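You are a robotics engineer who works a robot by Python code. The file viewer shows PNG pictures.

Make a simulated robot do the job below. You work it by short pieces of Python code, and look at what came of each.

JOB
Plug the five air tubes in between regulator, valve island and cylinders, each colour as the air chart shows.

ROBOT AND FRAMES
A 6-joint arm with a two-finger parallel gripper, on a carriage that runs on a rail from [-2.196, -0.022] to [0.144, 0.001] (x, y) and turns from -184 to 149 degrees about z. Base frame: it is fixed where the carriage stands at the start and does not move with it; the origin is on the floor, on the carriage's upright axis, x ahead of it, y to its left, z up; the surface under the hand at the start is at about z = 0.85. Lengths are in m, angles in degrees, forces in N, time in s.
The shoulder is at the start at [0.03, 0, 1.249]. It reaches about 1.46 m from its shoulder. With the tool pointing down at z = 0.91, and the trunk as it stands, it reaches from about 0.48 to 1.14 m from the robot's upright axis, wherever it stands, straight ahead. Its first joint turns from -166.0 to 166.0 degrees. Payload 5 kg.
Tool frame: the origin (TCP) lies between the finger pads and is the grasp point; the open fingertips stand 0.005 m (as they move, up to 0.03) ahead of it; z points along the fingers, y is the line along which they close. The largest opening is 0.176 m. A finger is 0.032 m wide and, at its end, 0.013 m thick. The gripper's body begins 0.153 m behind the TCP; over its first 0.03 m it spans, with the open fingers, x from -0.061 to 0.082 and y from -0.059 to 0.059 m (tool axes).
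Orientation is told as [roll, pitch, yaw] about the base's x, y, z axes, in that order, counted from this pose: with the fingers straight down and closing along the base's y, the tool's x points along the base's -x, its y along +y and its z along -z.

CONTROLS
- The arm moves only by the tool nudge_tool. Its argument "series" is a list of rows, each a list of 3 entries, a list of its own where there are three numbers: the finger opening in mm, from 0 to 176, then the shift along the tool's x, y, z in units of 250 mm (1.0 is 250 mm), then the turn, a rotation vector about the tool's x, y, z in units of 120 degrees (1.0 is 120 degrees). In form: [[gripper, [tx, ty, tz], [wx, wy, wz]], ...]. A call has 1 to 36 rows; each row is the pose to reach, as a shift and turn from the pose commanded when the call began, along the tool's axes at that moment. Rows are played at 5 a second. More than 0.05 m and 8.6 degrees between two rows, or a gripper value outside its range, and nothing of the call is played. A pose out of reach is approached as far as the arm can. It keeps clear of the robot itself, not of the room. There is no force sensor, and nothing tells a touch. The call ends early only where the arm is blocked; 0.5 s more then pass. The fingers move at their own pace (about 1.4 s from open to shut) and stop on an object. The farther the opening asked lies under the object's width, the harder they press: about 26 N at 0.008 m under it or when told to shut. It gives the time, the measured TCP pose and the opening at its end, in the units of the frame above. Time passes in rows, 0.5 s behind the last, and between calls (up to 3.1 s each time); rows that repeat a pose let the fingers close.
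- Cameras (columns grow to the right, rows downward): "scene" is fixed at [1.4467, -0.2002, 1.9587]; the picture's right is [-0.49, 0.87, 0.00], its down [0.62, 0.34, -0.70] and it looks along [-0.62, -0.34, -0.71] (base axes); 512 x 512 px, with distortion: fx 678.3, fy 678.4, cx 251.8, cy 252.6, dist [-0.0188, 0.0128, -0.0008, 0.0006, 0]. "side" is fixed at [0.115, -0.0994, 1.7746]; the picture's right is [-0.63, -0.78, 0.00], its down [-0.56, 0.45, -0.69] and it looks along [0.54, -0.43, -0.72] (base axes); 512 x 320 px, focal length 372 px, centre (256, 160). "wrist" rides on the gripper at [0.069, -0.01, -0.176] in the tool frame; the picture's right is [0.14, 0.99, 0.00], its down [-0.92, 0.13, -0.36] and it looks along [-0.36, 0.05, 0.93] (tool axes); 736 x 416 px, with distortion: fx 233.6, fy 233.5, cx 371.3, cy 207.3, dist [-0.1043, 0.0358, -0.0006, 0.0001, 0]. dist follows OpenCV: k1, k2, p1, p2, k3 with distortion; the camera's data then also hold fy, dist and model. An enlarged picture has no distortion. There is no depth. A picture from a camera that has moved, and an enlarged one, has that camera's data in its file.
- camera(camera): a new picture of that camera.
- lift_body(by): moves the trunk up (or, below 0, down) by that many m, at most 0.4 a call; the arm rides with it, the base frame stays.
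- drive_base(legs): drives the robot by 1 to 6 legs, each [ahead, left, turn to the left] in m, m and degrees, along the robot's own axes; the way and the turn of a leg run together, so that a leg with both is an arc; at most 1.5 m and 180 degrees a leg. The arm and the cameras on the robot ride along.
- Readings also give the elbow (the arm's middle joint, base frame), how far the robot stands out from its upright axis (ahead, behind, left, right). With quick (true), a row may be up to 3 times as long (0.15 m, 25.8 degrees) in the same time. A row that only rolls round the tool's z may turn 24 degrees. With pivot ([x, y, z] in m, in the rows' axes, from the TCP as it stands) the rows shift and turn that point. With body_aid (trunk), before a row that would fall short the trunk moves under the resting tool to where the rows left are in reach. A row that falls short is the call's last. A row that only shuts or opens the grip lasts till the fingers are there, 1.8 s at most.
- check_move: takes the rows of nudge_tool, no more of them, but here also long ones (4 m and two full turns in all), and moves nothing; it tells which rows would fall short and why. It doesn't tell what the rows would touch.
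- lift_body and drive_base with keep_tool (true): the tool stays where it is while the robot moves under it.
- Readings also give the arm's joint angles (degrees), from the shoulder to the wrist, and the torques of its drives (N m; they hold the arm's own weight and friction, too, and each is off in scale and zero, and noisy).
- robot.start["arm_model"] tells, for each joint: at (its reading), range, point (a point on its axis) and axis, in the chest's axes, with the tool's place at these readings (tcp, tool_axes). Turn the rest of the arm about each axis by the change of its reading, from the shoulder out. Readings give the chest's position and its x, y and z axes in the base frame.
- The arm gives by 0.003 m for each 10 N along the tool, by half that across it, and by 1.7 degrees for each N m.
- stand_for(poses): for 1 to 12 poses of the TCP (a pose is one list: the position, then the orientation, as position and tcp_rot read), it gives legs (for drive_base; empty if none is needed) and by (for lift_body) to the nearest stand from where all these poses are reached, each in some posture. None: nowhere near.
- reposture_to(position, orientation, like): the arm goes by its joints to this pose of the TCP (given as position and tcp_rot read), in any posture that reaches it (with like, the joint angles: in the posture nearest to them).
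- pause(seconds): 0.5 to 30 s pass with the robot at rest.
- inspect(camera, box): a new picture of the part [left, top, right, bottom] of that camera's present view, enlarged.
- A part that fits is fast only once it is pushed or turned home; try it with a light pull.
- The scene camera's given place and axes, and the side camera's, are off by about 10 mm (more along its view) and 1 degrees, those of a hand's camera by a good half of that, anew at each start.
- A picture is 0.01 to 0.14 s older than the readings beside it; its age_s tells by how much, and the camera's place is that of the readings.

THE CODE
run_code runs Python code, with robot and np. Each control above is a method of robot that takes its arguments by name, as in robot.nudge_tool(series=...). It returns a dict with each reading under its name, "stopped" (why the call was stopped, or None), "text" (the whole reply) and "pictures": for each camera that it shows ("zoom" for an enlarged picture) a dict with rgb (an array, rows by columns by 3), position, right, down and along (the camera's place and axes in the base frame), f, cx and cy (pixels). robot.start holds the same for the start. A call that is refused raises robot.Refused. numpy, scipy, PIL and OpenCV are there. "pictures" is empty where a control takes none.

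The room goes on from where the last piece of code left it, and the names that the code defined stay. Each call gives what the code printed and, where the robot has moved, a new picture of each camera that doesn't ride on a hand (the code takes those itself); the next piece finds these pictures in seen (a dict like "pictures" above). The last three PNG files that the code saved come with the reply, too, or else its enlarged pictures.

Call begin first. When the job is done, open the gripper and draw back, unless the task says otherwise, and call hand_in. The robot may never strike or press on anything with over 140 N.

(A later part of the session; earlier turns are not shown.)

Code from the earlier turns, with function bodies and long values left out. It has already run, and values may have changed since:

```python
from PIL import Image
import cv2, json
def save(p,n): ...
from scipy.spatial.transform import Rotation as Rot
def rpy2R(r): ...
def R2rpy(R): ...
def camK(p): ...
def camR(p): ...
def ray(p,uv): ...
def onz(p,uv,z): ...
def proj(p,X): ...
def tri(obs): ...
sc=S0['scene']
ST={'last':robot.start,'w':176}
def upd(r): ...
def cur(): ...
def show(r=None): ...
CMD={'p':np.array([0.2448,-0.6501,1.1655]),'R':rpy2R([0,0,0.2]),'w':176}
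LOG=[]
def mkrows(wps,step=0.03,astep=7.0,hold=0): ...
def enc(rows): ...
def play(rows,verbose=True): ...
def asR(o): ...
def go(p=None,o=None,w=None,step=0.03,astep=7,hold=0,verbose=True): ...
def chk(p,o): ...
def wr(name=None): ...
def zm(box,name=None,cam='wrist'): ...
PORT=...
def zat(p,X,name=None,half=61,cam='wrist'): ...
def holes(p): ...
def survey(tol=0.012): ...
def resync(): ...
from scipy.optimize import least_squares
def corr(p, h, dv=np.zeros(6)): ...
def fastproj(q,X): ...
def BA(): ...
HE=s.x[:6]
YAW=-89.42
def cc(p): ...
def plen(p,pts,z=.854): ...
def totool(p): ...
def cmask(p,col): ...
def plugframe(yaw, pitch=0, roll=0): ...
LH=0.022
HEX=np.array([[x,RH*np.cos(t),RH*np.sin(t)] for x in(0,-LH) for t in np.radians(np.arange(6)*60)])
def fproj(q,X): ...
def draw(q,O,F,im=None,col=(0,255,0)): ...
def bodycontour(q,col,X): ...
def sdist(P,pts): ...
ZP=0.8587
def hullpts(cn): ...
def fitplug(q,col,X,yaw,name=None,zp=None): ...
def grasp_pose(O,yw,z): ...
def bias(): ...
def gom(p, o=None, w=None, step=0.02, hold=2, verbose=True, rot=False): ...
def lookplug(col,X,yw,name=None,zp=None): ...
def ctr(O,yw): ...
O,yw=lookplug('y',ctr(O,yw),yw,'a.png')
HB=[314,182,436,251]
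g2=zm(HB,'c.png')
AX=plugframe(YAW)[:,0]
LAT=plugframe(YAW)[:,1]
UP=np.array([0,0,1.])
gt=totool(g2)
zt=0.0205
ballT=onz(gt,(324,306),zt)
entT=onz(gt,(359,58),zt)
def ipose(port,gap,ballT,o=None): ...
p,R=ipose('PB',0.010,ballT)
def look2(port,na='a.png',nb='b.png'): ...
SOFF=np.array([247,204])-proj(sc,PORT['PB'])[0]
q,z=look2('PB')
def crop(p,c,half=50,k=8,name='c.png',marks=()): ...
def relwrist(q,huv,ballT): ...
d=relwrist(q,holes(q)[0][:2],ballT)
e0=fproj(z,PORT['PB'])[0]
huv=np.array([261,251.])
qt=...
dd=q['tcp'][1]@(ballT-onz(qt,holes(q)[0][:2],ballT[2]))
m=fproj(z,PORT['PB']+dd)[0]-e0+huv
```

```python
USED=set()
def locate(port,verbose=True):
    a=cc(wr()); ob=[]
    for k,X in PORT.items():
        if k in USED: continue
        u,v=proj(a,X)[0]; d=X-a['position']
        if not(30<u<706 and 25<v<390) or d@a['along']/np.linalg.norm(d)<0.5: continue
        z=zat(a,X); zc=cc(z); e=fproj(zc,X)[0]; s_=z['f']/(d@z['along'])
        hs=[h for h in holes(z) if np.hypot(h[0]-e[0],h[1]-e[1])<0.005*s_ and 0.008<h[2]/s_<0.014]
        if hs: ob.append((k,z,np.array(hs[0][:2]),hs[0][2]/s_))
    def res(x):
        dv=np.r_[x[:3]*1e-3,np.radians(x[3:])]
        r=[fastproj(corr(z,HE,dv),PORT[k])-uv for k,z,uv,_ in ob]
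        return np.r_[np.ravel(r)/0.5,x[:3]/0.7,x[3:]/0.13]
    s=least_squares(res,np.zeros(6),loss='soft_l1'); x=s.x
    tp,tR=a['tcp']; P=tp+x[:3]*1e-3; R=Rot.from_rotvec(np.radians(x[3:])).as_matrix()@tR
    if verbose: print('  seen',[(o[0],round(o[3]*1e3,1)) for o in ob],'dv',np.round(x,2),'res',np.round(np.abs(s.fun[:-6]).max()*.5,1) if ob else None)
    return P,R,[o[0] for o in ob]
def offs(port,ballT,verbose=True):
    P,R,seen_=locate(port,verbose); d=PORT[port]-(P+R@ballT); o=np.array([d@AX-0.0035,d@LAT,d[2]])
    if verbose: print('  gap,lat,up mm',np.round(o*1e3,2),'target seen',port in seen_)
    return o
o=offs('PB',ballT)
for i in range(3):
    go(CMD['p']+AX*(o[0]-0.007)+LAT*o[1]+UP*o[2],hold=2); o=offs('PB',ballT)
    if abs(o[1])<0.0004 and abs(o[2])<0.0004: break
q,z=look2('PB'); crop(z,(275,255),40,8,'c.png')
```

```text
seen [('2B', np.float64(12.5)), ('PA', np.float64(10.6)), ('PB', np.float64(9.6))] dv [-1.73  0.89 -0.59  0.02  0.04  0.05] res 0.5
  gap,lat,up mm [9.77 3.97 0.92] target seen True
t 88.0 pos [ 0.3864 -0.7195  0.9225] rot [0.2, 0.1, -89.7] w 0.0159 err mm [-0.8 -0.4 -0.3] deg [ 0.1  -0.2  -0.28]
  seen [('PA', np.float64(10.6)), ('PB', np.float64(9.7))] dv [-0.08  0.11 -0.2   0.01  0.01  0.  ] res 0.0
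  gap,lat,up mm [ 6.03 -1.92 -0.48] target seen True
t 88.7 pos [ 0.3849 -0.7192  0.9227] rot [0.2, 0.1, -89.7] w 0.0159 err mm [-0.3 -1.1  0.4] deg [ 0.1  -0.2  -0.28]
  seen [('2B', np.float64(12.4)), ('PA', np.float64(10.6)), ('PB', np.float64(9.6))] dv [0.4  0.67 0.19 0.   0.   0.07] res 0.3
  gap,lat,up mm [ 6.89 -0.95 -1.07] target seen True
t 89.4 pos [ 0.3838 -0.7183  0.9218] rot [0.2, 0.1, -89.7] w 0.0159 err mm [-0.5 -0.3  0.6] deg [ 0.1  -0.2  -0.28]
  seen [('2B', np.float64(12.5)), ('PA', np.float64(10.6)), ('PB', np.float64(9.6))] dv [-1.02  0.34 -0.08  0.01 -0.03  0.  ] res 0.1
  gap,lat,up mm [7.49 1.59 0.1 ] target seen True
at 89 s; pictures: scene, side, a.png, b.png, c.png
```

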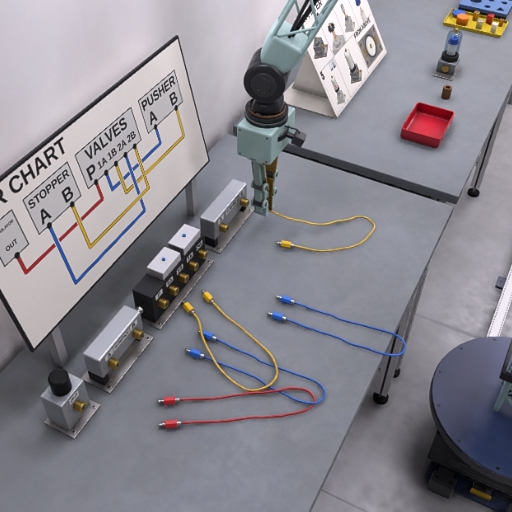

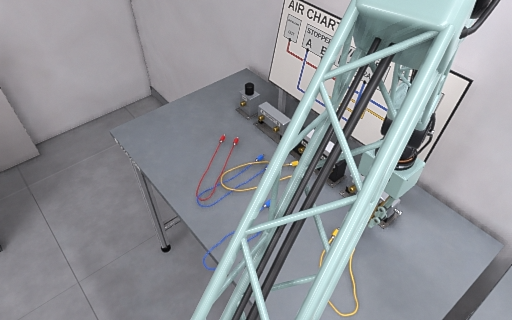

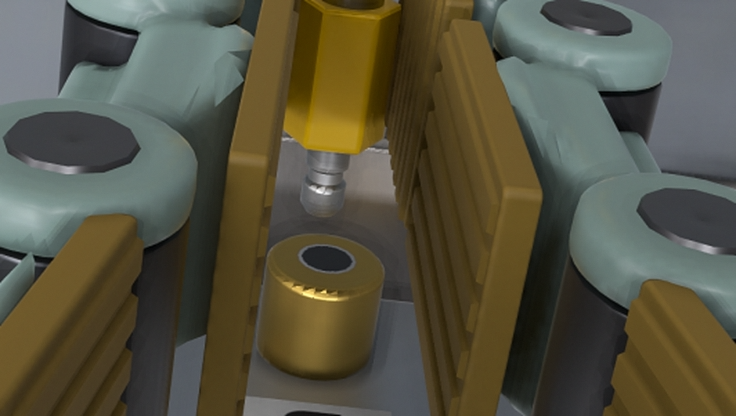

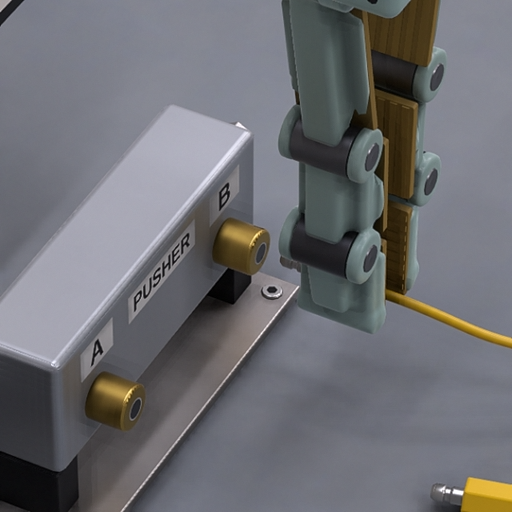

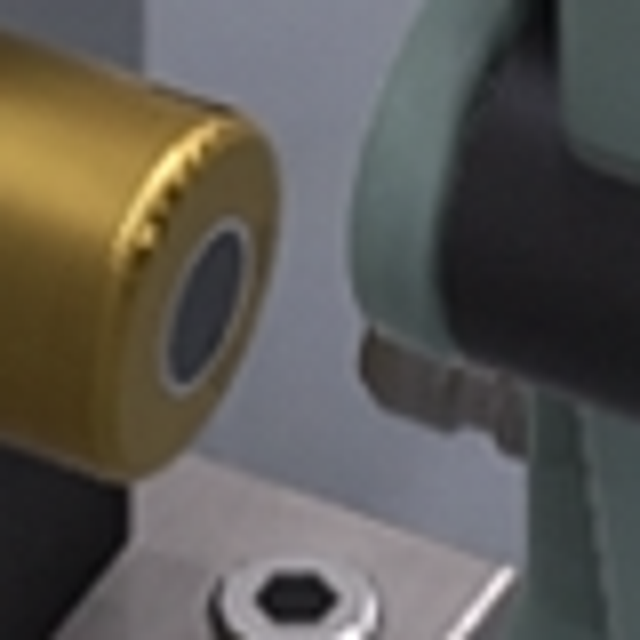

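```python
p0=CMD['p'].copy()
for dl in [0,0,0.3,0.6,0.9,1.2,1.5,1.8,2.1,2.1,1.8,1.5,1.2,0.9,0.9]:
    r=go(p0+LAT*dl*1e-3,hold=1,verbose=False); o=offs('PB',ballT,False)
    print(dl,np.round(o*1e3,2),r['position'],r['joint torques'][:4])
for i in range(3):
    upd(robot.pause(seconds=1)); print(np.round(offs('PB',ballT,False)*1e3,2))
```

```text
0 [7.27 1.35 0.12] [0.384, -0.7184, 0.9218] [-0.93, -63.37, -3.38, -15.41]
0 [7.32 1.5  0.14] [0.3839, -0.7184, 0.9218] [-0.33, -63.08, -3.65, -15.61]
0.3 [ 8.48 -0.85  0.12] [0.3841, -0.7179, 0.922] [-0.51, -63.28, -2.73, -15.24]
0.6 [ 7.69 -1.37  0.04] [0.3866, -0.7182, 0.9221] [-0.15, -62.34, -3.41, -15.24]
0.9 [ 7.94 -1.39  0.01] [0.3865, -0.718, 0.9221] [-0.78, -63.09, -3.31, -15.65]
1.2 [ 7.94 -1.28  0.02] [0.3864, -0.718, 0.9221] [-0.23, -62.93, -3.06, -15.73]
1.5 [ 7.96 -1.41  0.01] [0.3865, -0.718, 0.9221] [0.09, -62.35, -3.38, -15.33]
1.8 [ 5.36 -1.51  1.8 ] [0.3862, -0.7199, 0.9204] [-0.7, -62.72, -3.8, -15.12]
2.1 [ 5.58 -1.39  1.95] [0.3861, -0.7197, 0.9203] [-1.34, -62.9, -4.5, -16.13]
2.1 [ 5.64 -1.5   1.95] [0.3862, -0.7197, 0.9203] [-0.84, -62.7, -3.31, -15.18]
1.8 [ 6.12 -3.43  1.19] [0.3865, -0.7191, 0.9206] [-0.37, -63.21, -3.32, -15.29]
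1.5 [ 7.79 -4.11  1.97] [0.3869, -0.7182, 0.9207] [-0.96, -62.84, -3.32, -15.64]
1.2 [ 7.76 -4.18  1.98] [0.387, -0.7182, 0.9207] [-1.74, -63.5, -3.01, -14.86]
0.9 [ 7.76 -4.16  2.03] [0.387, -0.7182, 0.9207] [-0.48, -62.97, -2.78, -15.72]
0.9 [ 7.75 -4.17  2.03] [0.387, -0.7182, 0.9207] [-0.95, -63.51, -3.87, -15.4]
[ 7.75 -4.16  1.96]
[ 7.74 -4.17  2.04]
[ 7.73 -4.18  2.06]
at 100 s; pictures: scene, side, 525_zoom.png, 526_zoom.png, 527_zoom.png
```

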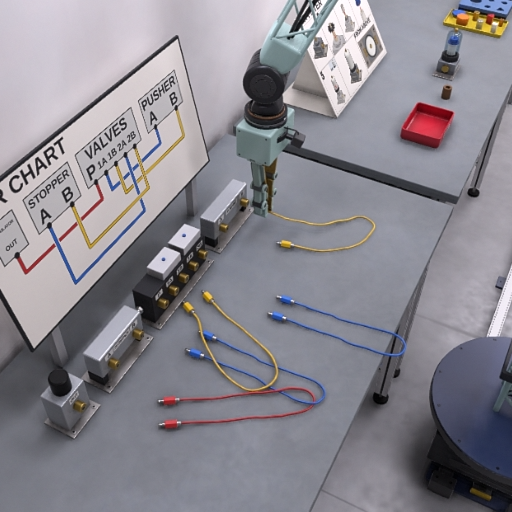

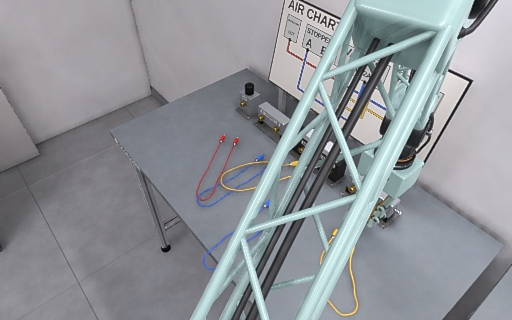

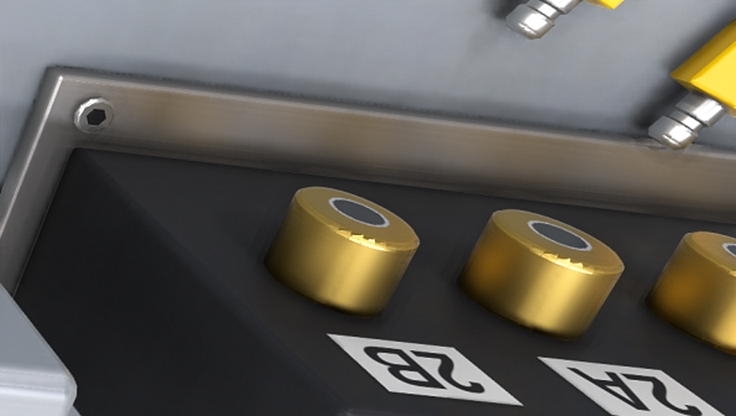

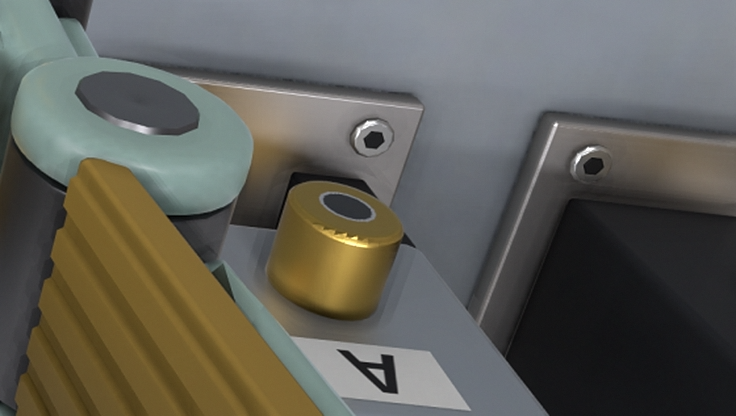

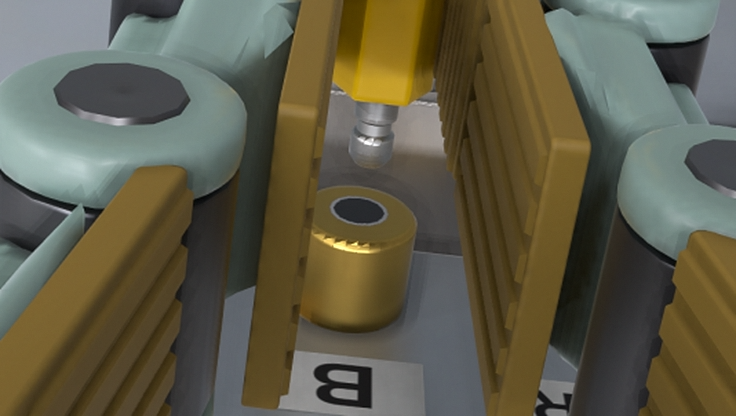

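```python
p0=CMD['p'].copy()-LAT*0.001
for rep in range(4):
    go(p0-AX*0.02,step=0.01,hold=1,verbose=False)
    for g in [0.010,0.005,0.0,-0.002]:
        r=go(p0-AX*g,step=0.003,hold=1,verbose=False); o=offs('PB',ballT,False)
        print(g,np.round(o*1e3,2),np.round((np.array(r['position'])-CMD['p'])*1e3,1),r['tcp_rot'],r['joint angles'],r['chest position'],r['robot x, y, heading'])
    print()
zz=wr('a.png')
```

```text
0.01 [17.89 -0.45  1.91] [ 0.7 -0.5 -1.1] [0.0, 0.3, -89.7] [73.2, 46.8, 0.0, 108.2, 0.2, 25.3, 16.5] [0.1369, 0.0014, 1.2484] [0.1363, 0.0027, 0.2]
0.005 [14.02  2.14  1.7 ] [-1.3  1.1 -0.8] [0.0, 0.5, -89.7] [73.4, 47.0, 0.0, 107.7, 0.3, 25.7, 16.3] [0.1368, 0.0014, 1.2484] [0.1363, 0.0027, 0.2]
0.0 [ 7.4  -0.89  1.16] [ 0.9 -0.2 -1. ] [-0.1, 0.3, -89.8] [73.4, 47.1, 0.0, 107.1, 0.1, 26.1, 16.4] [0.1369, 0.0014, 1.2484] [0.1363, 0.0027, 0.2]
-0.002 [ 5.91 -0.1   1.65] [-0.   0.6 -0. ] [-0.1, 0.3, -89.8] [73.5, 47.2, 0.0, 106.7, 0.2, 26.3, 16.3] [0.1369, 0.0015, 1.2484] [0.1363, 0.0027, 0.2]

0.01 [17.26 -0.24  0.75] [ 0.1 -0.8  0.6] [0.1, 0.4, -89.7] [73.2, 46.7, 0.0, 108.2, 0.2, 25.4, 16.5] [0.1369, 0.0015, 1.2484] [0.1363, 0.0027, 0.2]
0.005 [11.6  -0.43  2.48] [ 0.4 -2.3 -1.1] [0.1, 0.4, -89.7] [73.4, 47.0, 0.0, 107.4, 0.2, 26.0, 16.3] [0.1369, 0.0013, 1.2484] [0.1363, 0.0027, 0.2]
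0.0 [6.17 0.27 1.18] [-0.1 -1.9 -1.3] [0.0, 0.2, -89.7] [73.4, 47.3, 0.0, 106.7, 0.2, 26.3, 16.3] [0.1369, 0.0014, 1.2484] [0.1363, 0.0027, 0.2]
-0.002 [4.07 0.21 0.88] [ 0.5 -1.5 -0.3] [0.1, 0.4, -89.6] [73.4, 47.3, 0.0, 106.4, 0.2, 26.6, 16.3] [0.1369, 0.0013, 1.2484] [0.1363, 0.0027, 0.2]

0.01 [17.22  0.36 -1.33] [ 0.1 -0.9  0.9] [0.0, 0.4, -89.7] [73.2, 46.8, 0.0, 108.0, 0.2, 25.5, 16.5] [0.1369, 0.0013, 1.2484] [0.1363, 0.0027, 0.2]
0.005 [11.77  0.01  1.63] [ 0.7 -0.4 -1.3] [0.0, 0.3, -89.8] [73.3, 47.1, 0.0, 107.5, 0.2, 25.8, 16.4] [0.1369, 0.0014, 1.2484] [0.1363, 0.0027, 0.2]
0.0 [7.61 0.23 0.51] [ 0.6 -0.1 -0.3] [0.0, 0.3, -89.8] [73.4, 47.2, 0.0, 106.9, 0.2, 26.1, 16.4] [0.1369, 0.0014, 1.2484] [0.1363, 0.0027, 0.2]
-0.002 [5.47 0.66 0.89] [ 0.1  0.2 -0.1] [0.0, 0.3, -89.8] [73.4, 47.3, 0.0, 106.7, 0.2, 26.3, 16.3] [0.1369, 0.0014, 1.2484] [0.1363, 0.0027, 0.2]

0.01 [19.81 -1.14 -0.63] [1.7 1.1 0.4] [0.0, 0.3, -89.8] [73.0, 46.7, 0.0, 108.4, 0.2, 25.2, 16.7] [0.1369, 0.0015, 1.2484] [0.1363, 0.0027, 0.2]
0.005 [13.41  1.5   0.22] [-0.6  1.3  0.4] [0.0, 0.3, -89.8] [73.3, 46.9, 0.0, 107.7, 0.2, 25.7, 16.4] [0.1369, 0.0015, 1.2484] [0.1363, 0.0027, 0.2]
0.0 [ 7.75 -0.8   2.81] [ 1.2 -1.  -1.3] [0.0, 0.3, -89.8] [73.3, 47.2, 0.0, 106.9, 0.2, 26.1, 16.4] [0.1369, 0.0015, 1.2484] [0.1363, 0.0027, 0.2]
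-0.002 [ 6.63 -0.72  2.58] [ 1.2  0.6 -1.7] [0.0, 0.3, -89.8] [73.4, 47.3, 0.0, 106.6, 0.2, 26.4, 16.3] [0.1369, 0.0014, 1.2484] [0.1363, 0.0027, 0.2]
at 118 s; pictures: scene, side, a.png
```

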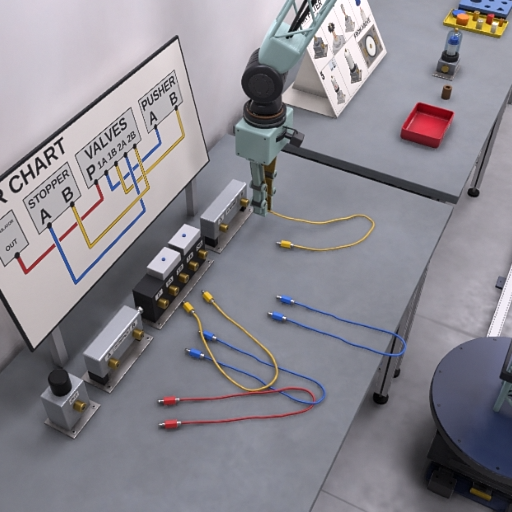

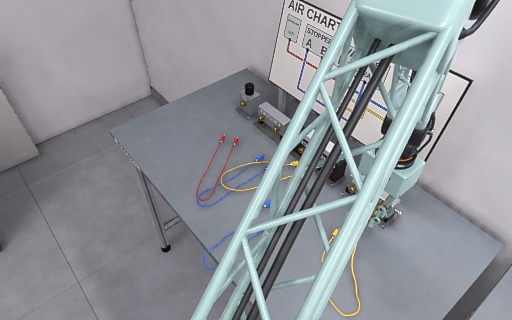

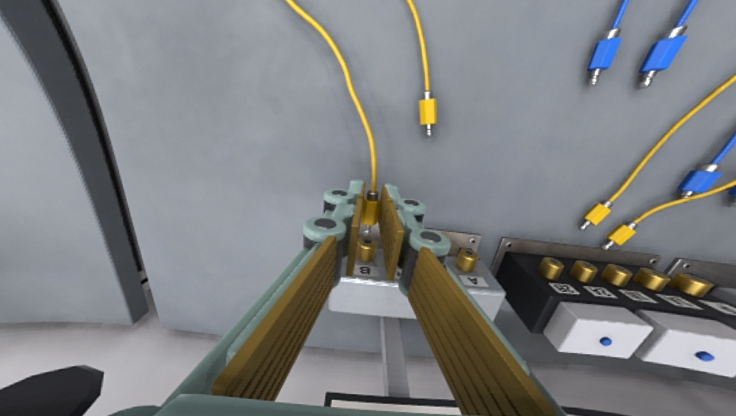

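```python
base=p0+UP*0.0011+AX*0.0075   # command for gap 0
def at(g,step=0.003,hold=1,off=(0,0)):
    r=go(base-AX*g+LAT*off[0]+UP*off[1],step=step,hold=hold,verbose=False); return r
def rep(port,tag=''):
    P,R,sn=locate(port,False); d=PORT[port]-(P+R@ballT); o=np.array([d@AX-0.0035,d@LAT,d[2]]); r=ST['last']
    print(tag,'cmdgap',round((base-CMD['p'])@AX*1e3,1),'off',np.round(o*1e3,2),sn,r['tcp_rot'],r['width'],r['joint torques']); return o
at(0.005); rep('PB'); at(0.002); o=rep('PB')
for i in range(4):
    if np.hypot(o[1],o[2])<0.0009: break
    at(0.005); at(0.002); o=rep('PB')
at(-0.003); o=rep('PB')
q,z=look2('PB')
```

```text
cmdgap 5.0 off [ 4.08  0.48 -0.29] ['PA', 'PB'] [0.0, 0.3, -89.8] 0.0159 [-0.64, -63.17, -2.99, -15.12, 0.1, -0.09, -0.31]
 cmdgap 2.0 off [ 2.37 -1.08 -0.27] ['PA'] [-0.1, 0.5, -89.6] 0.0159 [-0.46, -64.0, -3.83, -16.24, 0.26, 0.15, -0.42]
 cmdgap 2.0 off [ 1.98  0.85 -1.12] ['PA'] [0.0, 0.4, -89.7] 0.0159 [-0.61, -63.3, -2.28, -14.91, 0.15, -0.09, -0.26]
 cmdgap 2.0 off [ 2.28  1.13 -0.25] ['PA'] [0.0, 0.4, -89.7] 0.0159 [-0.72, -62.91, -3.89, -15.38, 0.21, 0.04, -0.29]
 cmdgap 2.0 off [ 2.29  0.52 -1.23] ['PA'] [0.1, 0.3, -89.7] 0.0159 [-0.81, -63.12, -3.6, -16.29, 0.15, -0.02, -0.31]
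 cmdgap 2.0 off [ 2.83  0.45 -0.63] ['PA'] [0.0, 0.4, -89.7] 0.0159 [-0.88, -63.99, -4.41, -15.91, 0.28, 0.08, -0.31]
 cmdgap -3.0 off [-3.45 -0.31  0.97] ['PA'] [0.0, 0.4, -89.7] 0.0159 [0.63, -64.8, -3.63, -16.84, -0.07, -0.38, -0.35]
at 124 s; pictures: scene, side, a.png, b.png
```

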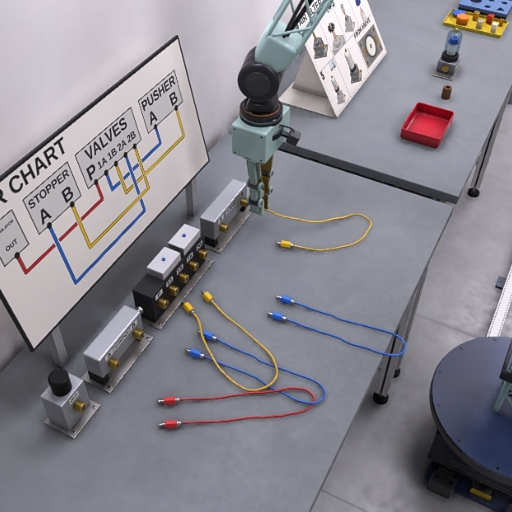

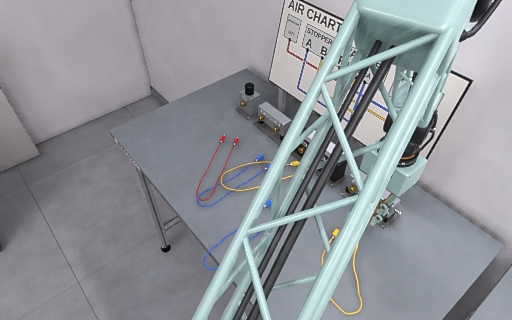

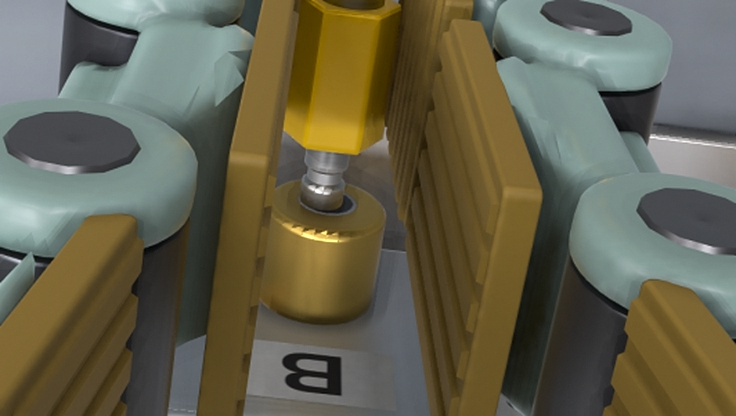

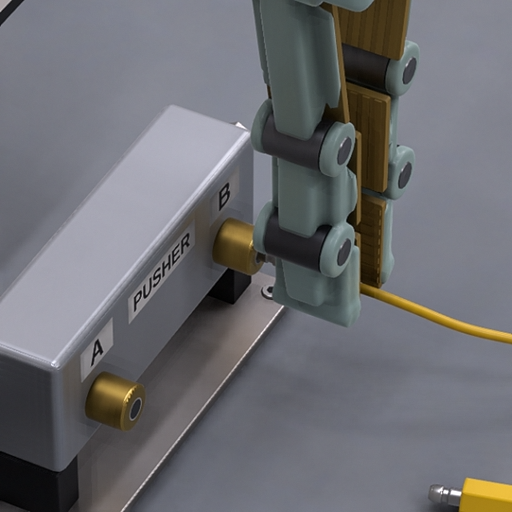

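```python
ims=[]
def snap():
    q=zm([314,190,436,259]); ims.append(q['rgb'][:,230:440]); return q
def strip(name='a.png'):
    Image.fromarray(np.hstack(ims[-7:])).save(name)
snap()
for g in [-0.006,-0.009,-0.012,-0.015]:
    at(g,off=(0.0005,0)); o=rep('PB'); snap()
    if o[0]-g>0.004: break
strip(); u,v=proj(sc,PORT['PB'])[0]+SOFF; z=zm([u-42,v-42,u+42,v+42],'b.png','scene')
```

```text
cmdgap -6.0 off [-6.23 -0.06 -0.26] ['PA'] [-0.1, 0.8, -89.8] 0.0159 [-0.1, -67.42, -2.88, -19.26, 0.05, -1.64, -0.29]
 cmdgap -9.0 off [-10.38  -1.75   1.27] ['PA'] [0.0, 0.8, -89.7] 0.0159 [1.1, -67.08, -2.74, -20.17, -0.13, -1.4, -0.16]
 cmdgap -12.0 off [-8.24  0.72 -0.49] ['PA', 'PB'] [0.0, 0.7, -89.5] 0.0159 [3.43, -67.1, -3.19, -23.2, -0.58, -3.3, -0.25]
 cmdgap -15.0 off [-11.72  -1.97   0.39] ['PA'] [-0.1, 0.6, -89.4] 0.0159 [3.24, -66.39, -3.37, -22.4, -0.63, -3.05, -0.26]
at 127 s; pictures: scene, side, a.png, b.png
```

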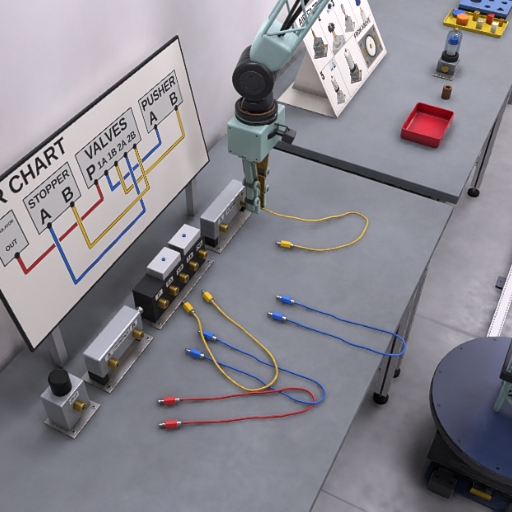

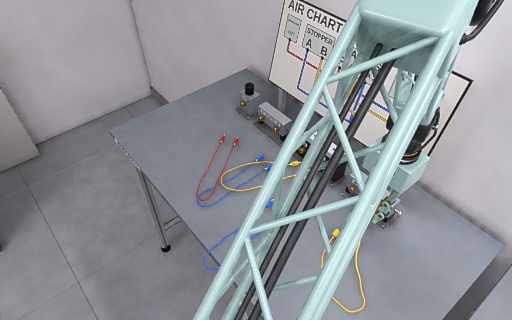

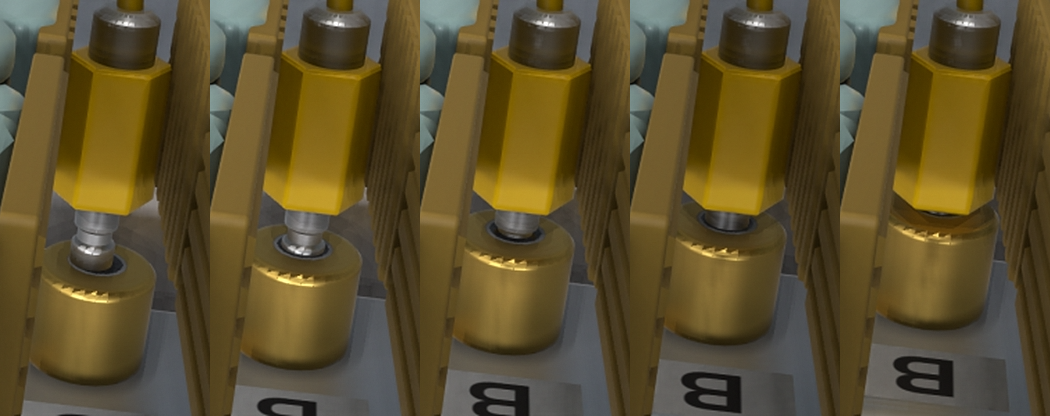

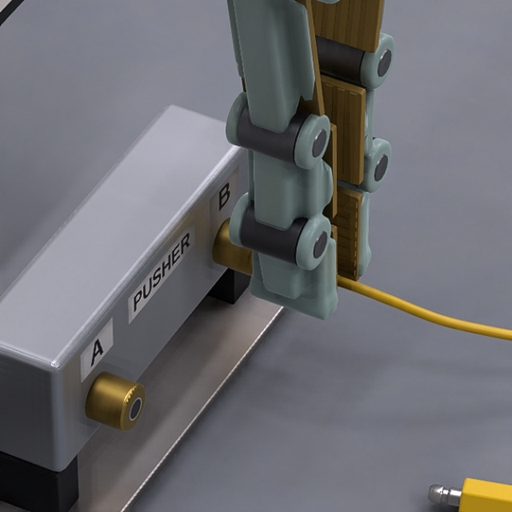

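```python
for g in [-0.0175,-0.0195,-0.0215]:
    at(g,off=(0.0005,0)); o=rep('PB'); snap()
    if ST['last']['joint torques'][3]<-15.5-0.79*24: break
strip()
```

```text
cmdgap -17.5 off [-15.64  -2.     0.23] ['PA'] [-0.1, 0.8, -89.5] 0.0159 [3.59, -66.87, -3.64, -23.67, -0.76, -3.75, -0.2]
 cmdgap -19.5 off [-15.25  -1.99   0.42] [] [-0.1, 1.0, -89.5] 0.0159 [4.3, -68.73, -3.2, -28.11, -0.9, -5.36, -0.27]
 cmdgap -21.5 off [-15.34  -2.08   0.58] [] [-0.1, 1.3, -89.5] 0.0159 [6.05, -69.88, -3.13, -34.06, -1.17, -7.65, -0.16]
at 128 s; pictures: scene, side, a.png
```

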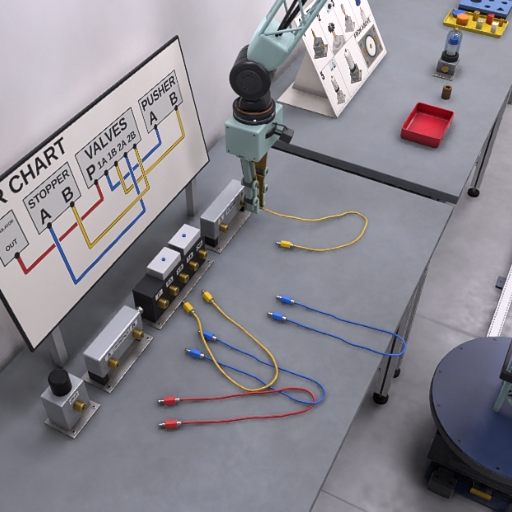

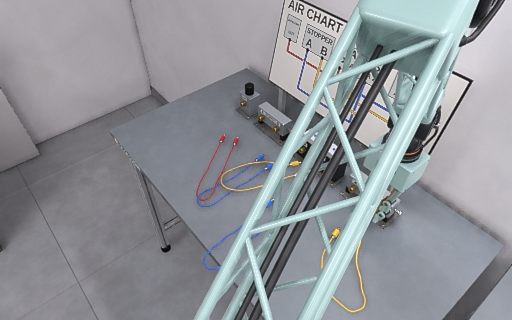

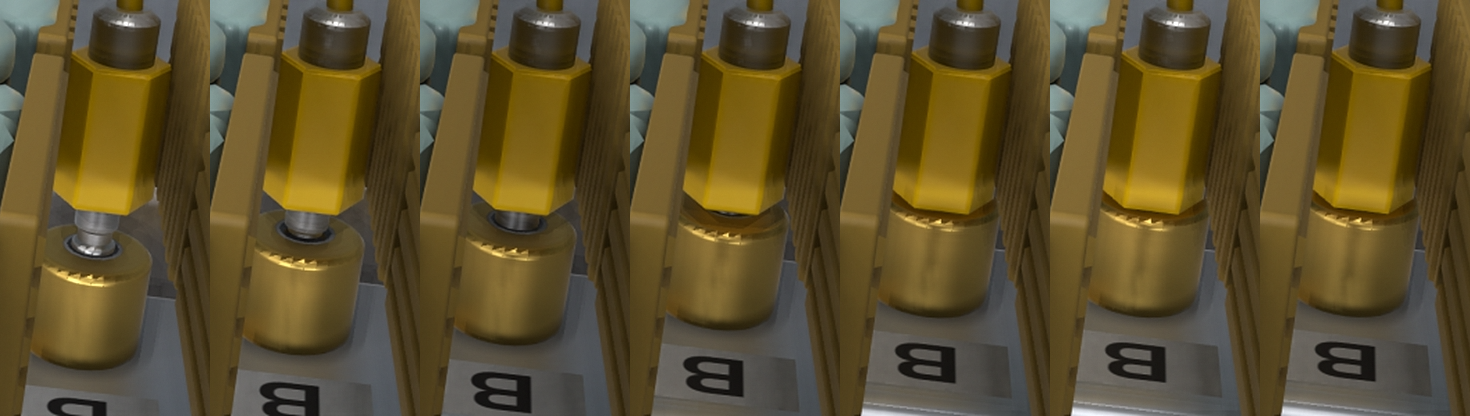

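```python
for g in [-0.015,-0.0125,-0.011,-0.010]:
    at(g,off=(0.0005,0)); o=rep('PB'); snap()
strip()
```

```text
cmdgap -15.0 off [-15.19  -2.76   0.33] ['PA'] [-0.2, 0.7, -89.6] 0.0159 [2.77, -65.43, -3.7, -21.41, -0.26, -2.53, -0.3]
 cmdgap -12.5 off [-14.57  -1.87   0.84] ['PA'] [-0.2, 0.3, -89.5] 0.0159 [1.13, -66.25, -3.09, -14.49, 0.14, 0.92, -0.3]
 cmdgap -11.0 off [-14.73  -3.98   0.1 ] ['PA'] [0.1, -0.3, -89.5] 0.0159 [-0.71, -63.13, -3.45, -11.22, 0.26, 2.81, -0.15]
 cmdgap -10.0 off [-14.8   -3.69   0.08] ['PA'] [-0.1, -0.3, -89.6] 0.0159 [-2.84, -61.93, -3.67, -9.66, 0.68, 3.06, -0.39]
at 131 s; pictures: scene, side, a.png
```

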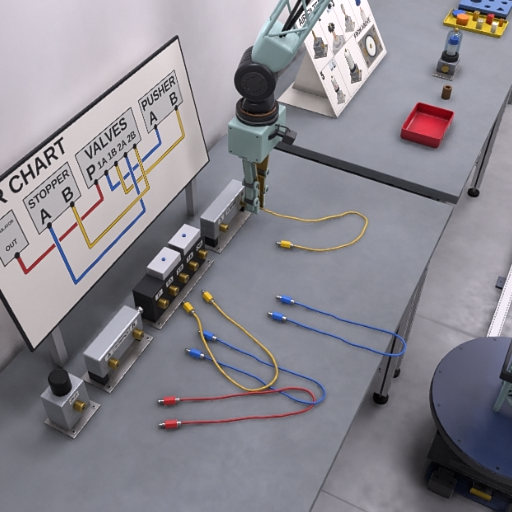

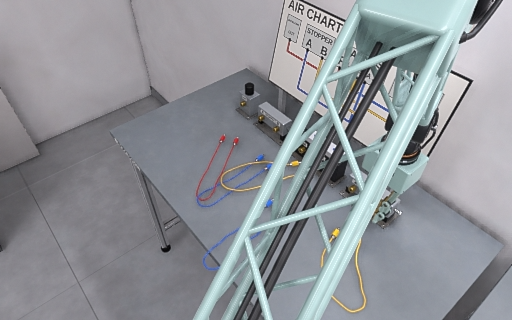

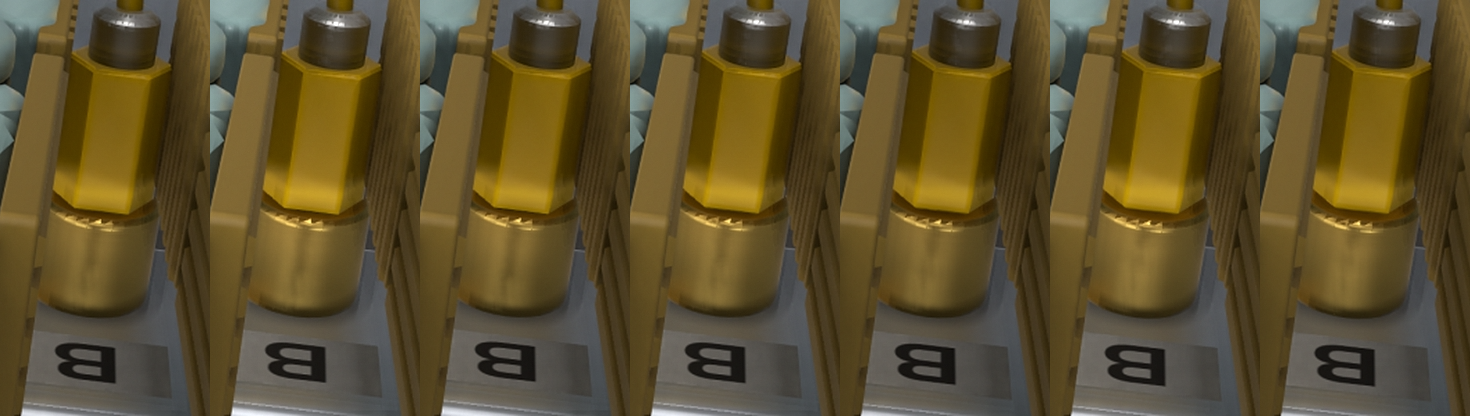

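```python
at(-0.018); at(-0.0135,off=(0.0005,0)); print(ST['last']['joint torques'])
go(w=26,hold=3); USED.add('PB')
go(CMD['p']+UP*0.025-AX*0.003,step=0.008); go(CMD['p']+UP*0.04-AX*0.02,w=60,step=0.02,hold=2)
a=cc(wr('a.png')); q=zat(a,PORT['PB']-AX*0.01,'b.png')
u,v=proj(sc,PORT['PB'])[0]+SOFF; z=zm([u-42,v-42,u+42,v+42],'c.png','scene')
```

```text
[0.6, -63.86, -2.75, -14.35, -0.03, 0.88, -0.34]
t 134.0 pos [ 0.3867 -0.7393  0.9214] rot [0.0, 0.1, -89.5] w 0.0257 err mm [ 1.8 -0.3 -0.9] deg [ 0.1   0.   -0.08]
t 135.3 pos [ 0.3875 -0.7379  0.9466] rot [0.0, 0.1, -89.4] w 0.0257 err mm [ 2.6 -1.9 -0.7] deg [0.1  0.   0.02]
t 136.4 pos [ 0.3853 -0.7182  0.9863] rot [0.0, 0.0, -89.5] w 0.0596 err mm [ 0.6 -2.2 -1. ] deg [-0.    0.   -0.08]
at 136 s; pictures: scene, side, a.png, b.png, c.png
```

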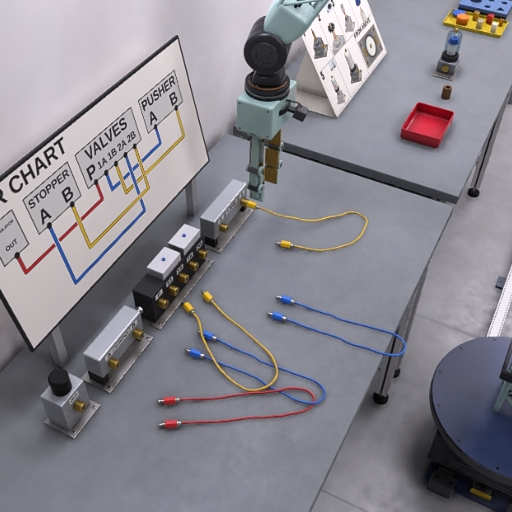

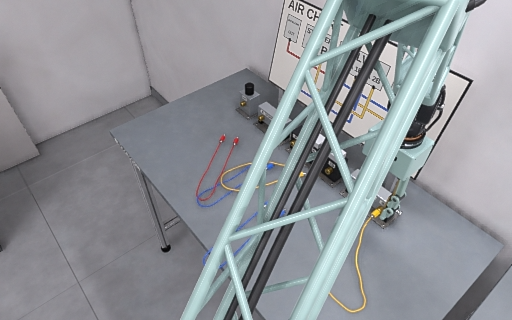

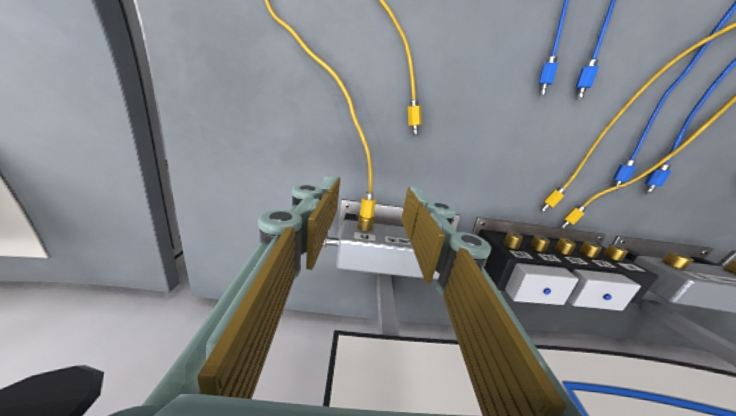

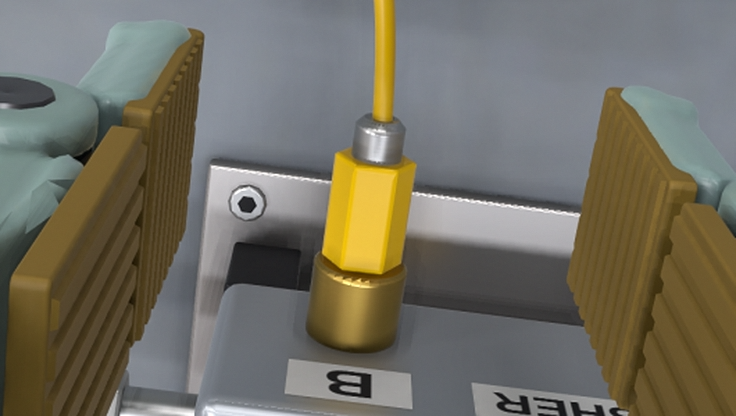

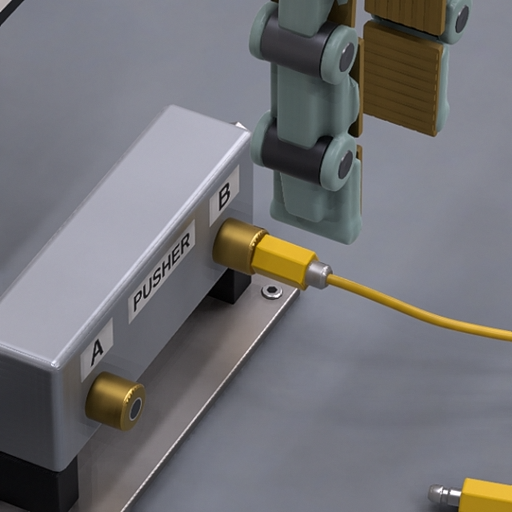

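```python
AM=robot.start['arm_model']
def fk(r):
    q=np.array(r['joint angles'])-np.array(AM['at']); Rr=np.eye(3); t=np.zeros(3); pts=[];axs=[]
    for i in range(7):
        a=np.array(AM['axis'][i]); p=np.array(AM['point'][i]); pts.append(Rr@p+t); axs.append(Rr@a)
        if np.linalg.norm(a)>0:
            Ri=Rot.from_rotvec(a/np.linalg.norm(a)*np.radians(q[i])).as_matrix(); t=t+Rr@(p-Ri@p); Rr=Rr@Ri
    return Rr@np.array(AM['tcp'])+t,Rr@np.array(AM['tool_axes']).T,np.array(pts),np.array(axs)
def force(r,tau0):
    p,R,pts,axs=fk(r); c=p+R@np.array([-0.02,0,0.02]); J=np.cross(axs,c-pts)
    W=1/np.array([0.8,1.0,100,0.7,0.2,0.2,0.2]); d=np.array(r['joint torques'])-tau0
    F=np.linalg.lstsq(J*W[:,None],d*W,rcond=None)[0]
    return np.array([F@AX,F@LAT,F[2]])
t0=np.array([-0.6,-63.3,-3.4,-15.5,0.2,0,-0.3])
for l in LOG[-16:-3]: print(np.round(force(l[4],t0),1),end=' ')
def frontedge(g,col):
    im=cv2.GaussianBlur(g['rgb'].astype(np.float32),(0,0),1); prof=[]
    for v in range(200,330):
        u=int(round(333-(v-261)*0.135)); px=im[v,u-6:u+7].mean(0); prof.append((px.max()-px.min())/(px.max()+1))
    prof=np.array(prof); th=0.45; i=np.argmax(prof<th); v=200+i-1+(prof[i-1]-th)/(prof[i-1]-prof[i]); return (333-(v-261)*0.135,v)
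fe=frontedge(g2,'y'); print(fe,onz(totool(g2),fe,0.0205-0.007))
go([0.55,-0.68,0.99],step=0.04); go([0.70,-0.66,0.96],[0,0,-115],w=120,step=0.04,hold=2)
a=cc(wr('a.png')); q=cc(zat(a,[0.70,-0.70,ZP],'b.png',110))
```

```text
[4.4 0.5 3. ] [ 4.5 -1.   3.5] [10.4 -2.3  1. ] [ 9.8 -2.5  0.3] [11.8 -2.5  0. ] [16.6 -2.   0.8] [23.8 -2.   0.1] [ 8.1 -1.6 -0.2] [-2.4 -2.3  4.9] [-7.7 -2.   3.8] [-9.2  0.5  2.2] [10.  -2.6 -0.3] [-2.  -2.1  2. ] (np.float64(333.12770685106517), np.float64(260.05402332544327)) [-0.0195  0.003   0.0135]
t 138.0 pos [ 0.5528 -0.6807  0.9897] rot [-0.2, 0.0, -89.5] w 0.0596 err mm [ 2.8 -0.7 -0.3] deg [-0.    0.2  -0.08]
t 139.5 pos [ 0.7018 -0.663   0.9561] rot [-0.5, 0.1, -115.0] w 0.1198 err mm [ 1.8 -3.  -3.9] deg [0.3  0.41 0.  ]
at 139 s; pictures: scene, side, a.png, b.png
```

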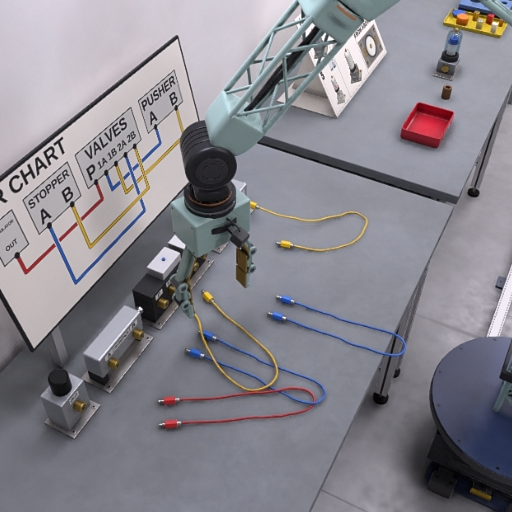

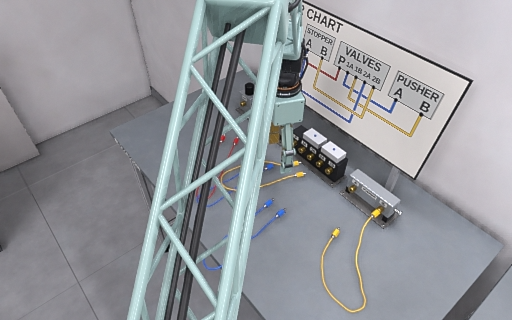

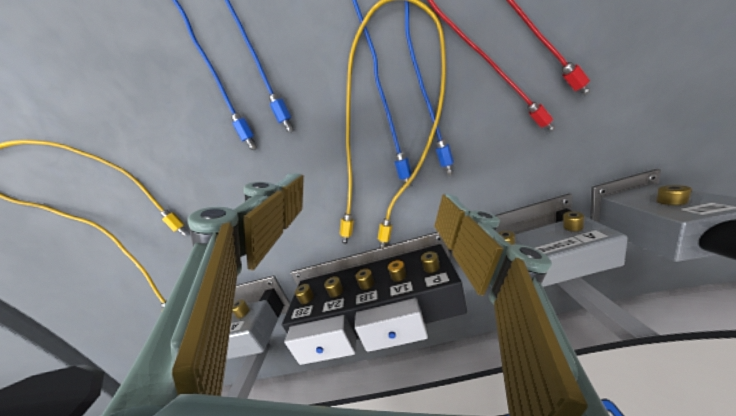

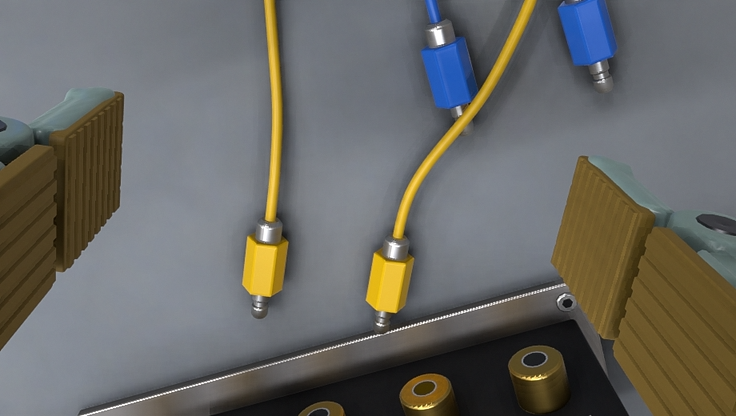

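```python
Oa,ya=fitplug(q,'y',onz(q,(265,262),ZP),-120); Ob,yb=fitplug(q,'y',onz(q,(390,282),ZP),-120)
def hover(col,O,yw,z=0.915,w=28):
    p,R=grasp_pose(O,yw,z)
    if cur()[0][2]<0.94: go(CMD['p']*[1,1,0]+[0,0,0.95],w=w)
    gom([p[0],p[1],0.95],R,w=w,step=0.04,hold=1,verbose=False); gom(p,R,step=0.015,verbose=False)
    O,yw=lookplug(col,ctr(O,yw),yw,'a.png'); print('to go',(grasp_pose(O,yw,z)[0]-cur()[0])*1e3,round(yw-ST['last']['tcp_rot'][2],1))
    return O,yw
def grab(col,O,yw,w=26,zg=0.8797,back=0.0):
    global ballT,G0,G1
    O=O-plugframe(yw)[:,0]*back
    p,R=grasp_pose(O,yw,0.888); gom(p,R,w=w,step=0.01,verbose=False)
    p,R=grasp_pose(O,yw,zg); gom(p,R,step=0.005,hold=1,verbose=False)
    for i in range(3):
        e=p-cur()[0]; print('  pre-grasp err',np.round(e*1e3,1))
        if abs(e[2])<0.0011 and np.linalg.norm(e[:2])<0.0016: break
        go(CMD['p']+e*0.7,hold=1,verbose=False)
    G0=zm(HB); go(w=0,hold=3,verbose=False); G1=zm(HB); zt=cur()[0][2]-ZP
    fe=frontedge(G1,col); X=onz(totool(G1),fe,zt-0.007); ballT=np.array([X[0]-0.0113,0.0028,zt]); print('width',ST['last']['width'],'ballT',ballT,fe)
    go(CMD['p']+UP*0.02,step=0.007,hold=1,verbose=False); G2=zm(HB)
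    Image.fromarray(np.hstack([g['rgb'][:,200:480] for g in (G0,G1,G2,g2)])).save('b.png')
O,yw=hover('y',Oa,ya)
b=wr('b.png')
```

```text
plug [ 0.648  -0.724   0.8587] yaw -115.2 rms 3.5
plug [ 0.6925 -0.7445  0.8587] yaw -117.0 rms 3.44
plug [ 0.6446 -0.7235  0.8587] yaw -123.5 rms 8.98
to go [-3.6922 -0.7701 -1.7   ] -8.1
at 142 s; pictures: scene, side, a.png, b.png
```

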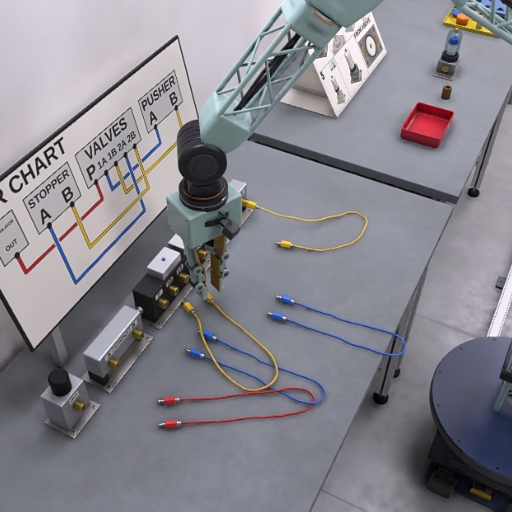

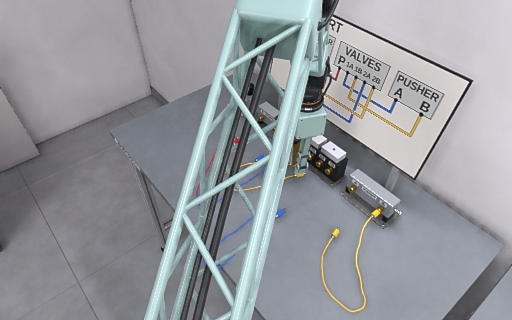

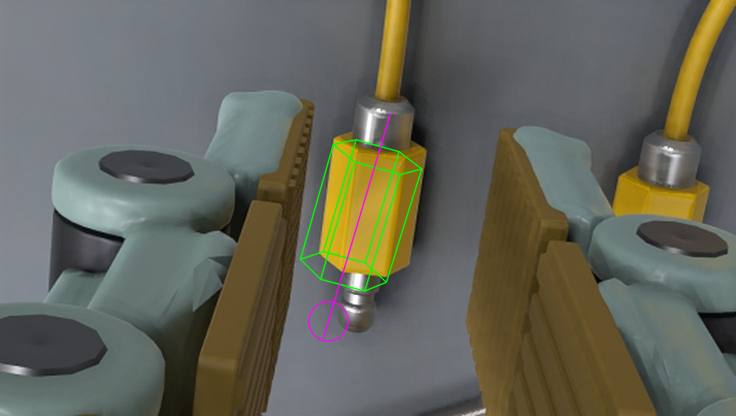

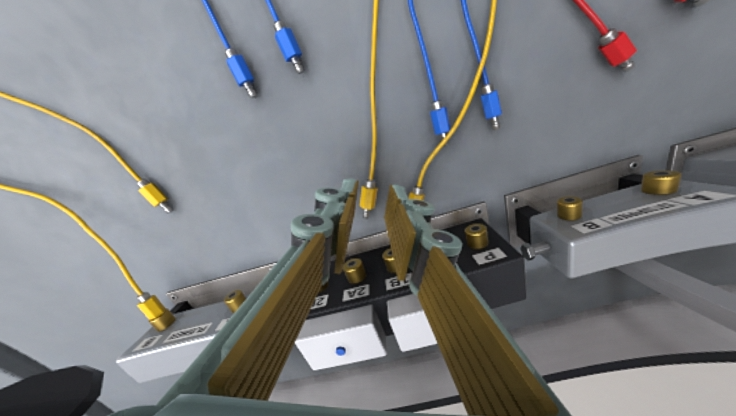

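```python
qq=cc(zat(cc(b),ctr(Oa,ya)))
im=qq['rgb']; print([im[v,u].tolist() for u,v in [(372,210),(410,210),(330,210),(345,150),(290,200),(490,250),(520,230),(240,300),(430,250)]])
def cmask(p,col):
    im=cv2.GaussianBlur(p['rgb'].astype(np.float32),(0,0),0.7); R,G,B=im[...,0],im[...,1],im[...,2]
    if col=='y': return (G>0.6*R)&(((G-B)>85)|((B<0.2*R)&(R>90)))
    if col=='b': return (B-R)>45
    if col=='r': return ((R-G)>45)&(G<0.55*R)
Image.fromarray((cmask(qq,'y')*255).astype(np.uint8)).save('b.png')
O,yw=fitplug(qq,'y',ctr(Oa,ya),ya,'a.png')
```

```text
[[189, 154, 53], [130, 97, 24], [214, 173, 27], [202, 162, 23], [58, 44, 19], [84, 67, 34], [84, 67, 34], [95, 76, 41], [81, 82, 85]]
plug [ 0.6472 -0.7237  0.8587] yaw -117.6 rms 5.21
at 142 s; pictures: b.png, a.png
```

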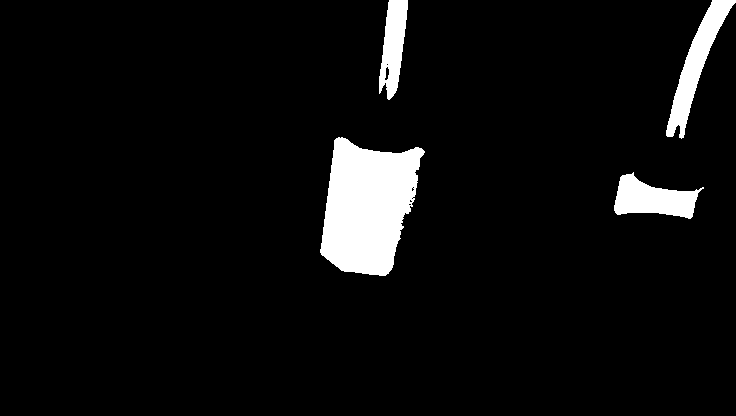

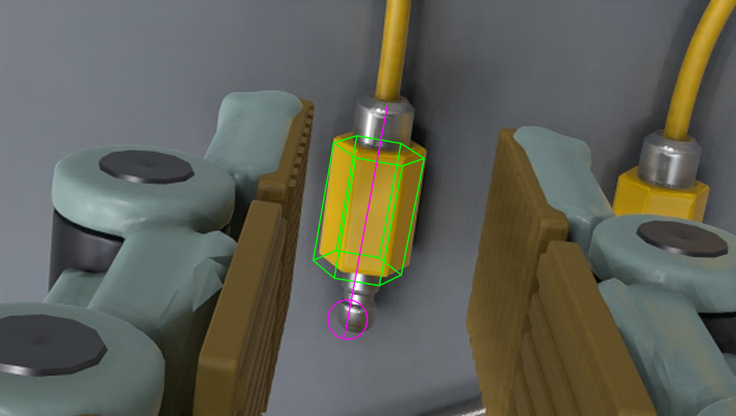

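```python
def cmask(p,col):
    im=cv2.GaussianBlur(p['rgb'].astype(np.float32),(0,0),0.7); R,G,B=im[...,0],im[...,1],im[...,2]
    if col=='y': return (G>0.6*R)&(((G-B)>85)|((B<0.3*R)&(R>80)))
    if col=='b': return (B-R)>45
    if col=='r': return ((R-G)>45)&(G<0.55*R)
def fitplug(q,col,X,yaw,name=None,zp=None):
    zp=zp or ZP
    cn,ce=bodycontour(q,col,np.array(X,float)); C0=onz(q,ce,zp); cn=hullpts(cn)
    def un(x): return np.array([x[0]*1e-3,x[1]*1e-3,zp]),plugframe(x[2])
    def res(x):
        O,F=un(x); P=fproj(q,O+HEX@F.T); r=sdist(P,cn)+0.5
        # the nut hides the middle of the rear outline: trust those points less
        rear=fproj(q,O-F[:,0]*0.025)[0]; s_=q['f']/((O-q['position'])@q['along'])
        return r*np.where(np.linalg.norm(cn-rear,axis=1)<0.0068*s_,0.1,1)
    best=None
    for y0 in (yaw-15,yaw,yaw+15):
        O0=C0+plugframe(y0)[:,0]*LH/2
        s=least_squares(res,[O0[0]*1e3,O0[1]*1e3,y0],loss='soft_l1',f_scale=2)
        if best is None or s.cost<best.cost: best=s
    O,F=un(best.x)
    if name: Image.fromarray(draw(q,O,F)).save(name)
    print('plug',O,'yaw',round(best.x[2],1),'rms',round(np.sqrt(np.mean(best.fun**2)),2))
    return O,best.x[2]
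O,yw=fitplug(qq,'y',ctr(Oa,ya),ya,'a.png')
assert abs(yw+115)<2
grab('y',O,yw)
```

```text
plug [ 0.6486 -0.7226  0.8587] yaw -115.5 rms 1.35
  pre-grasp err [-0.1 -1.6  1.5]
  pre-grasp err [-0.5 -0.6 -0.3]
width 0.0162 ballT [-0.0311  0.0028  0.0212] (np.float64(333.7590057322383), np.float64(255.3777353167534))
at 147 s; pictures: scene, side, a.png, b.png
```

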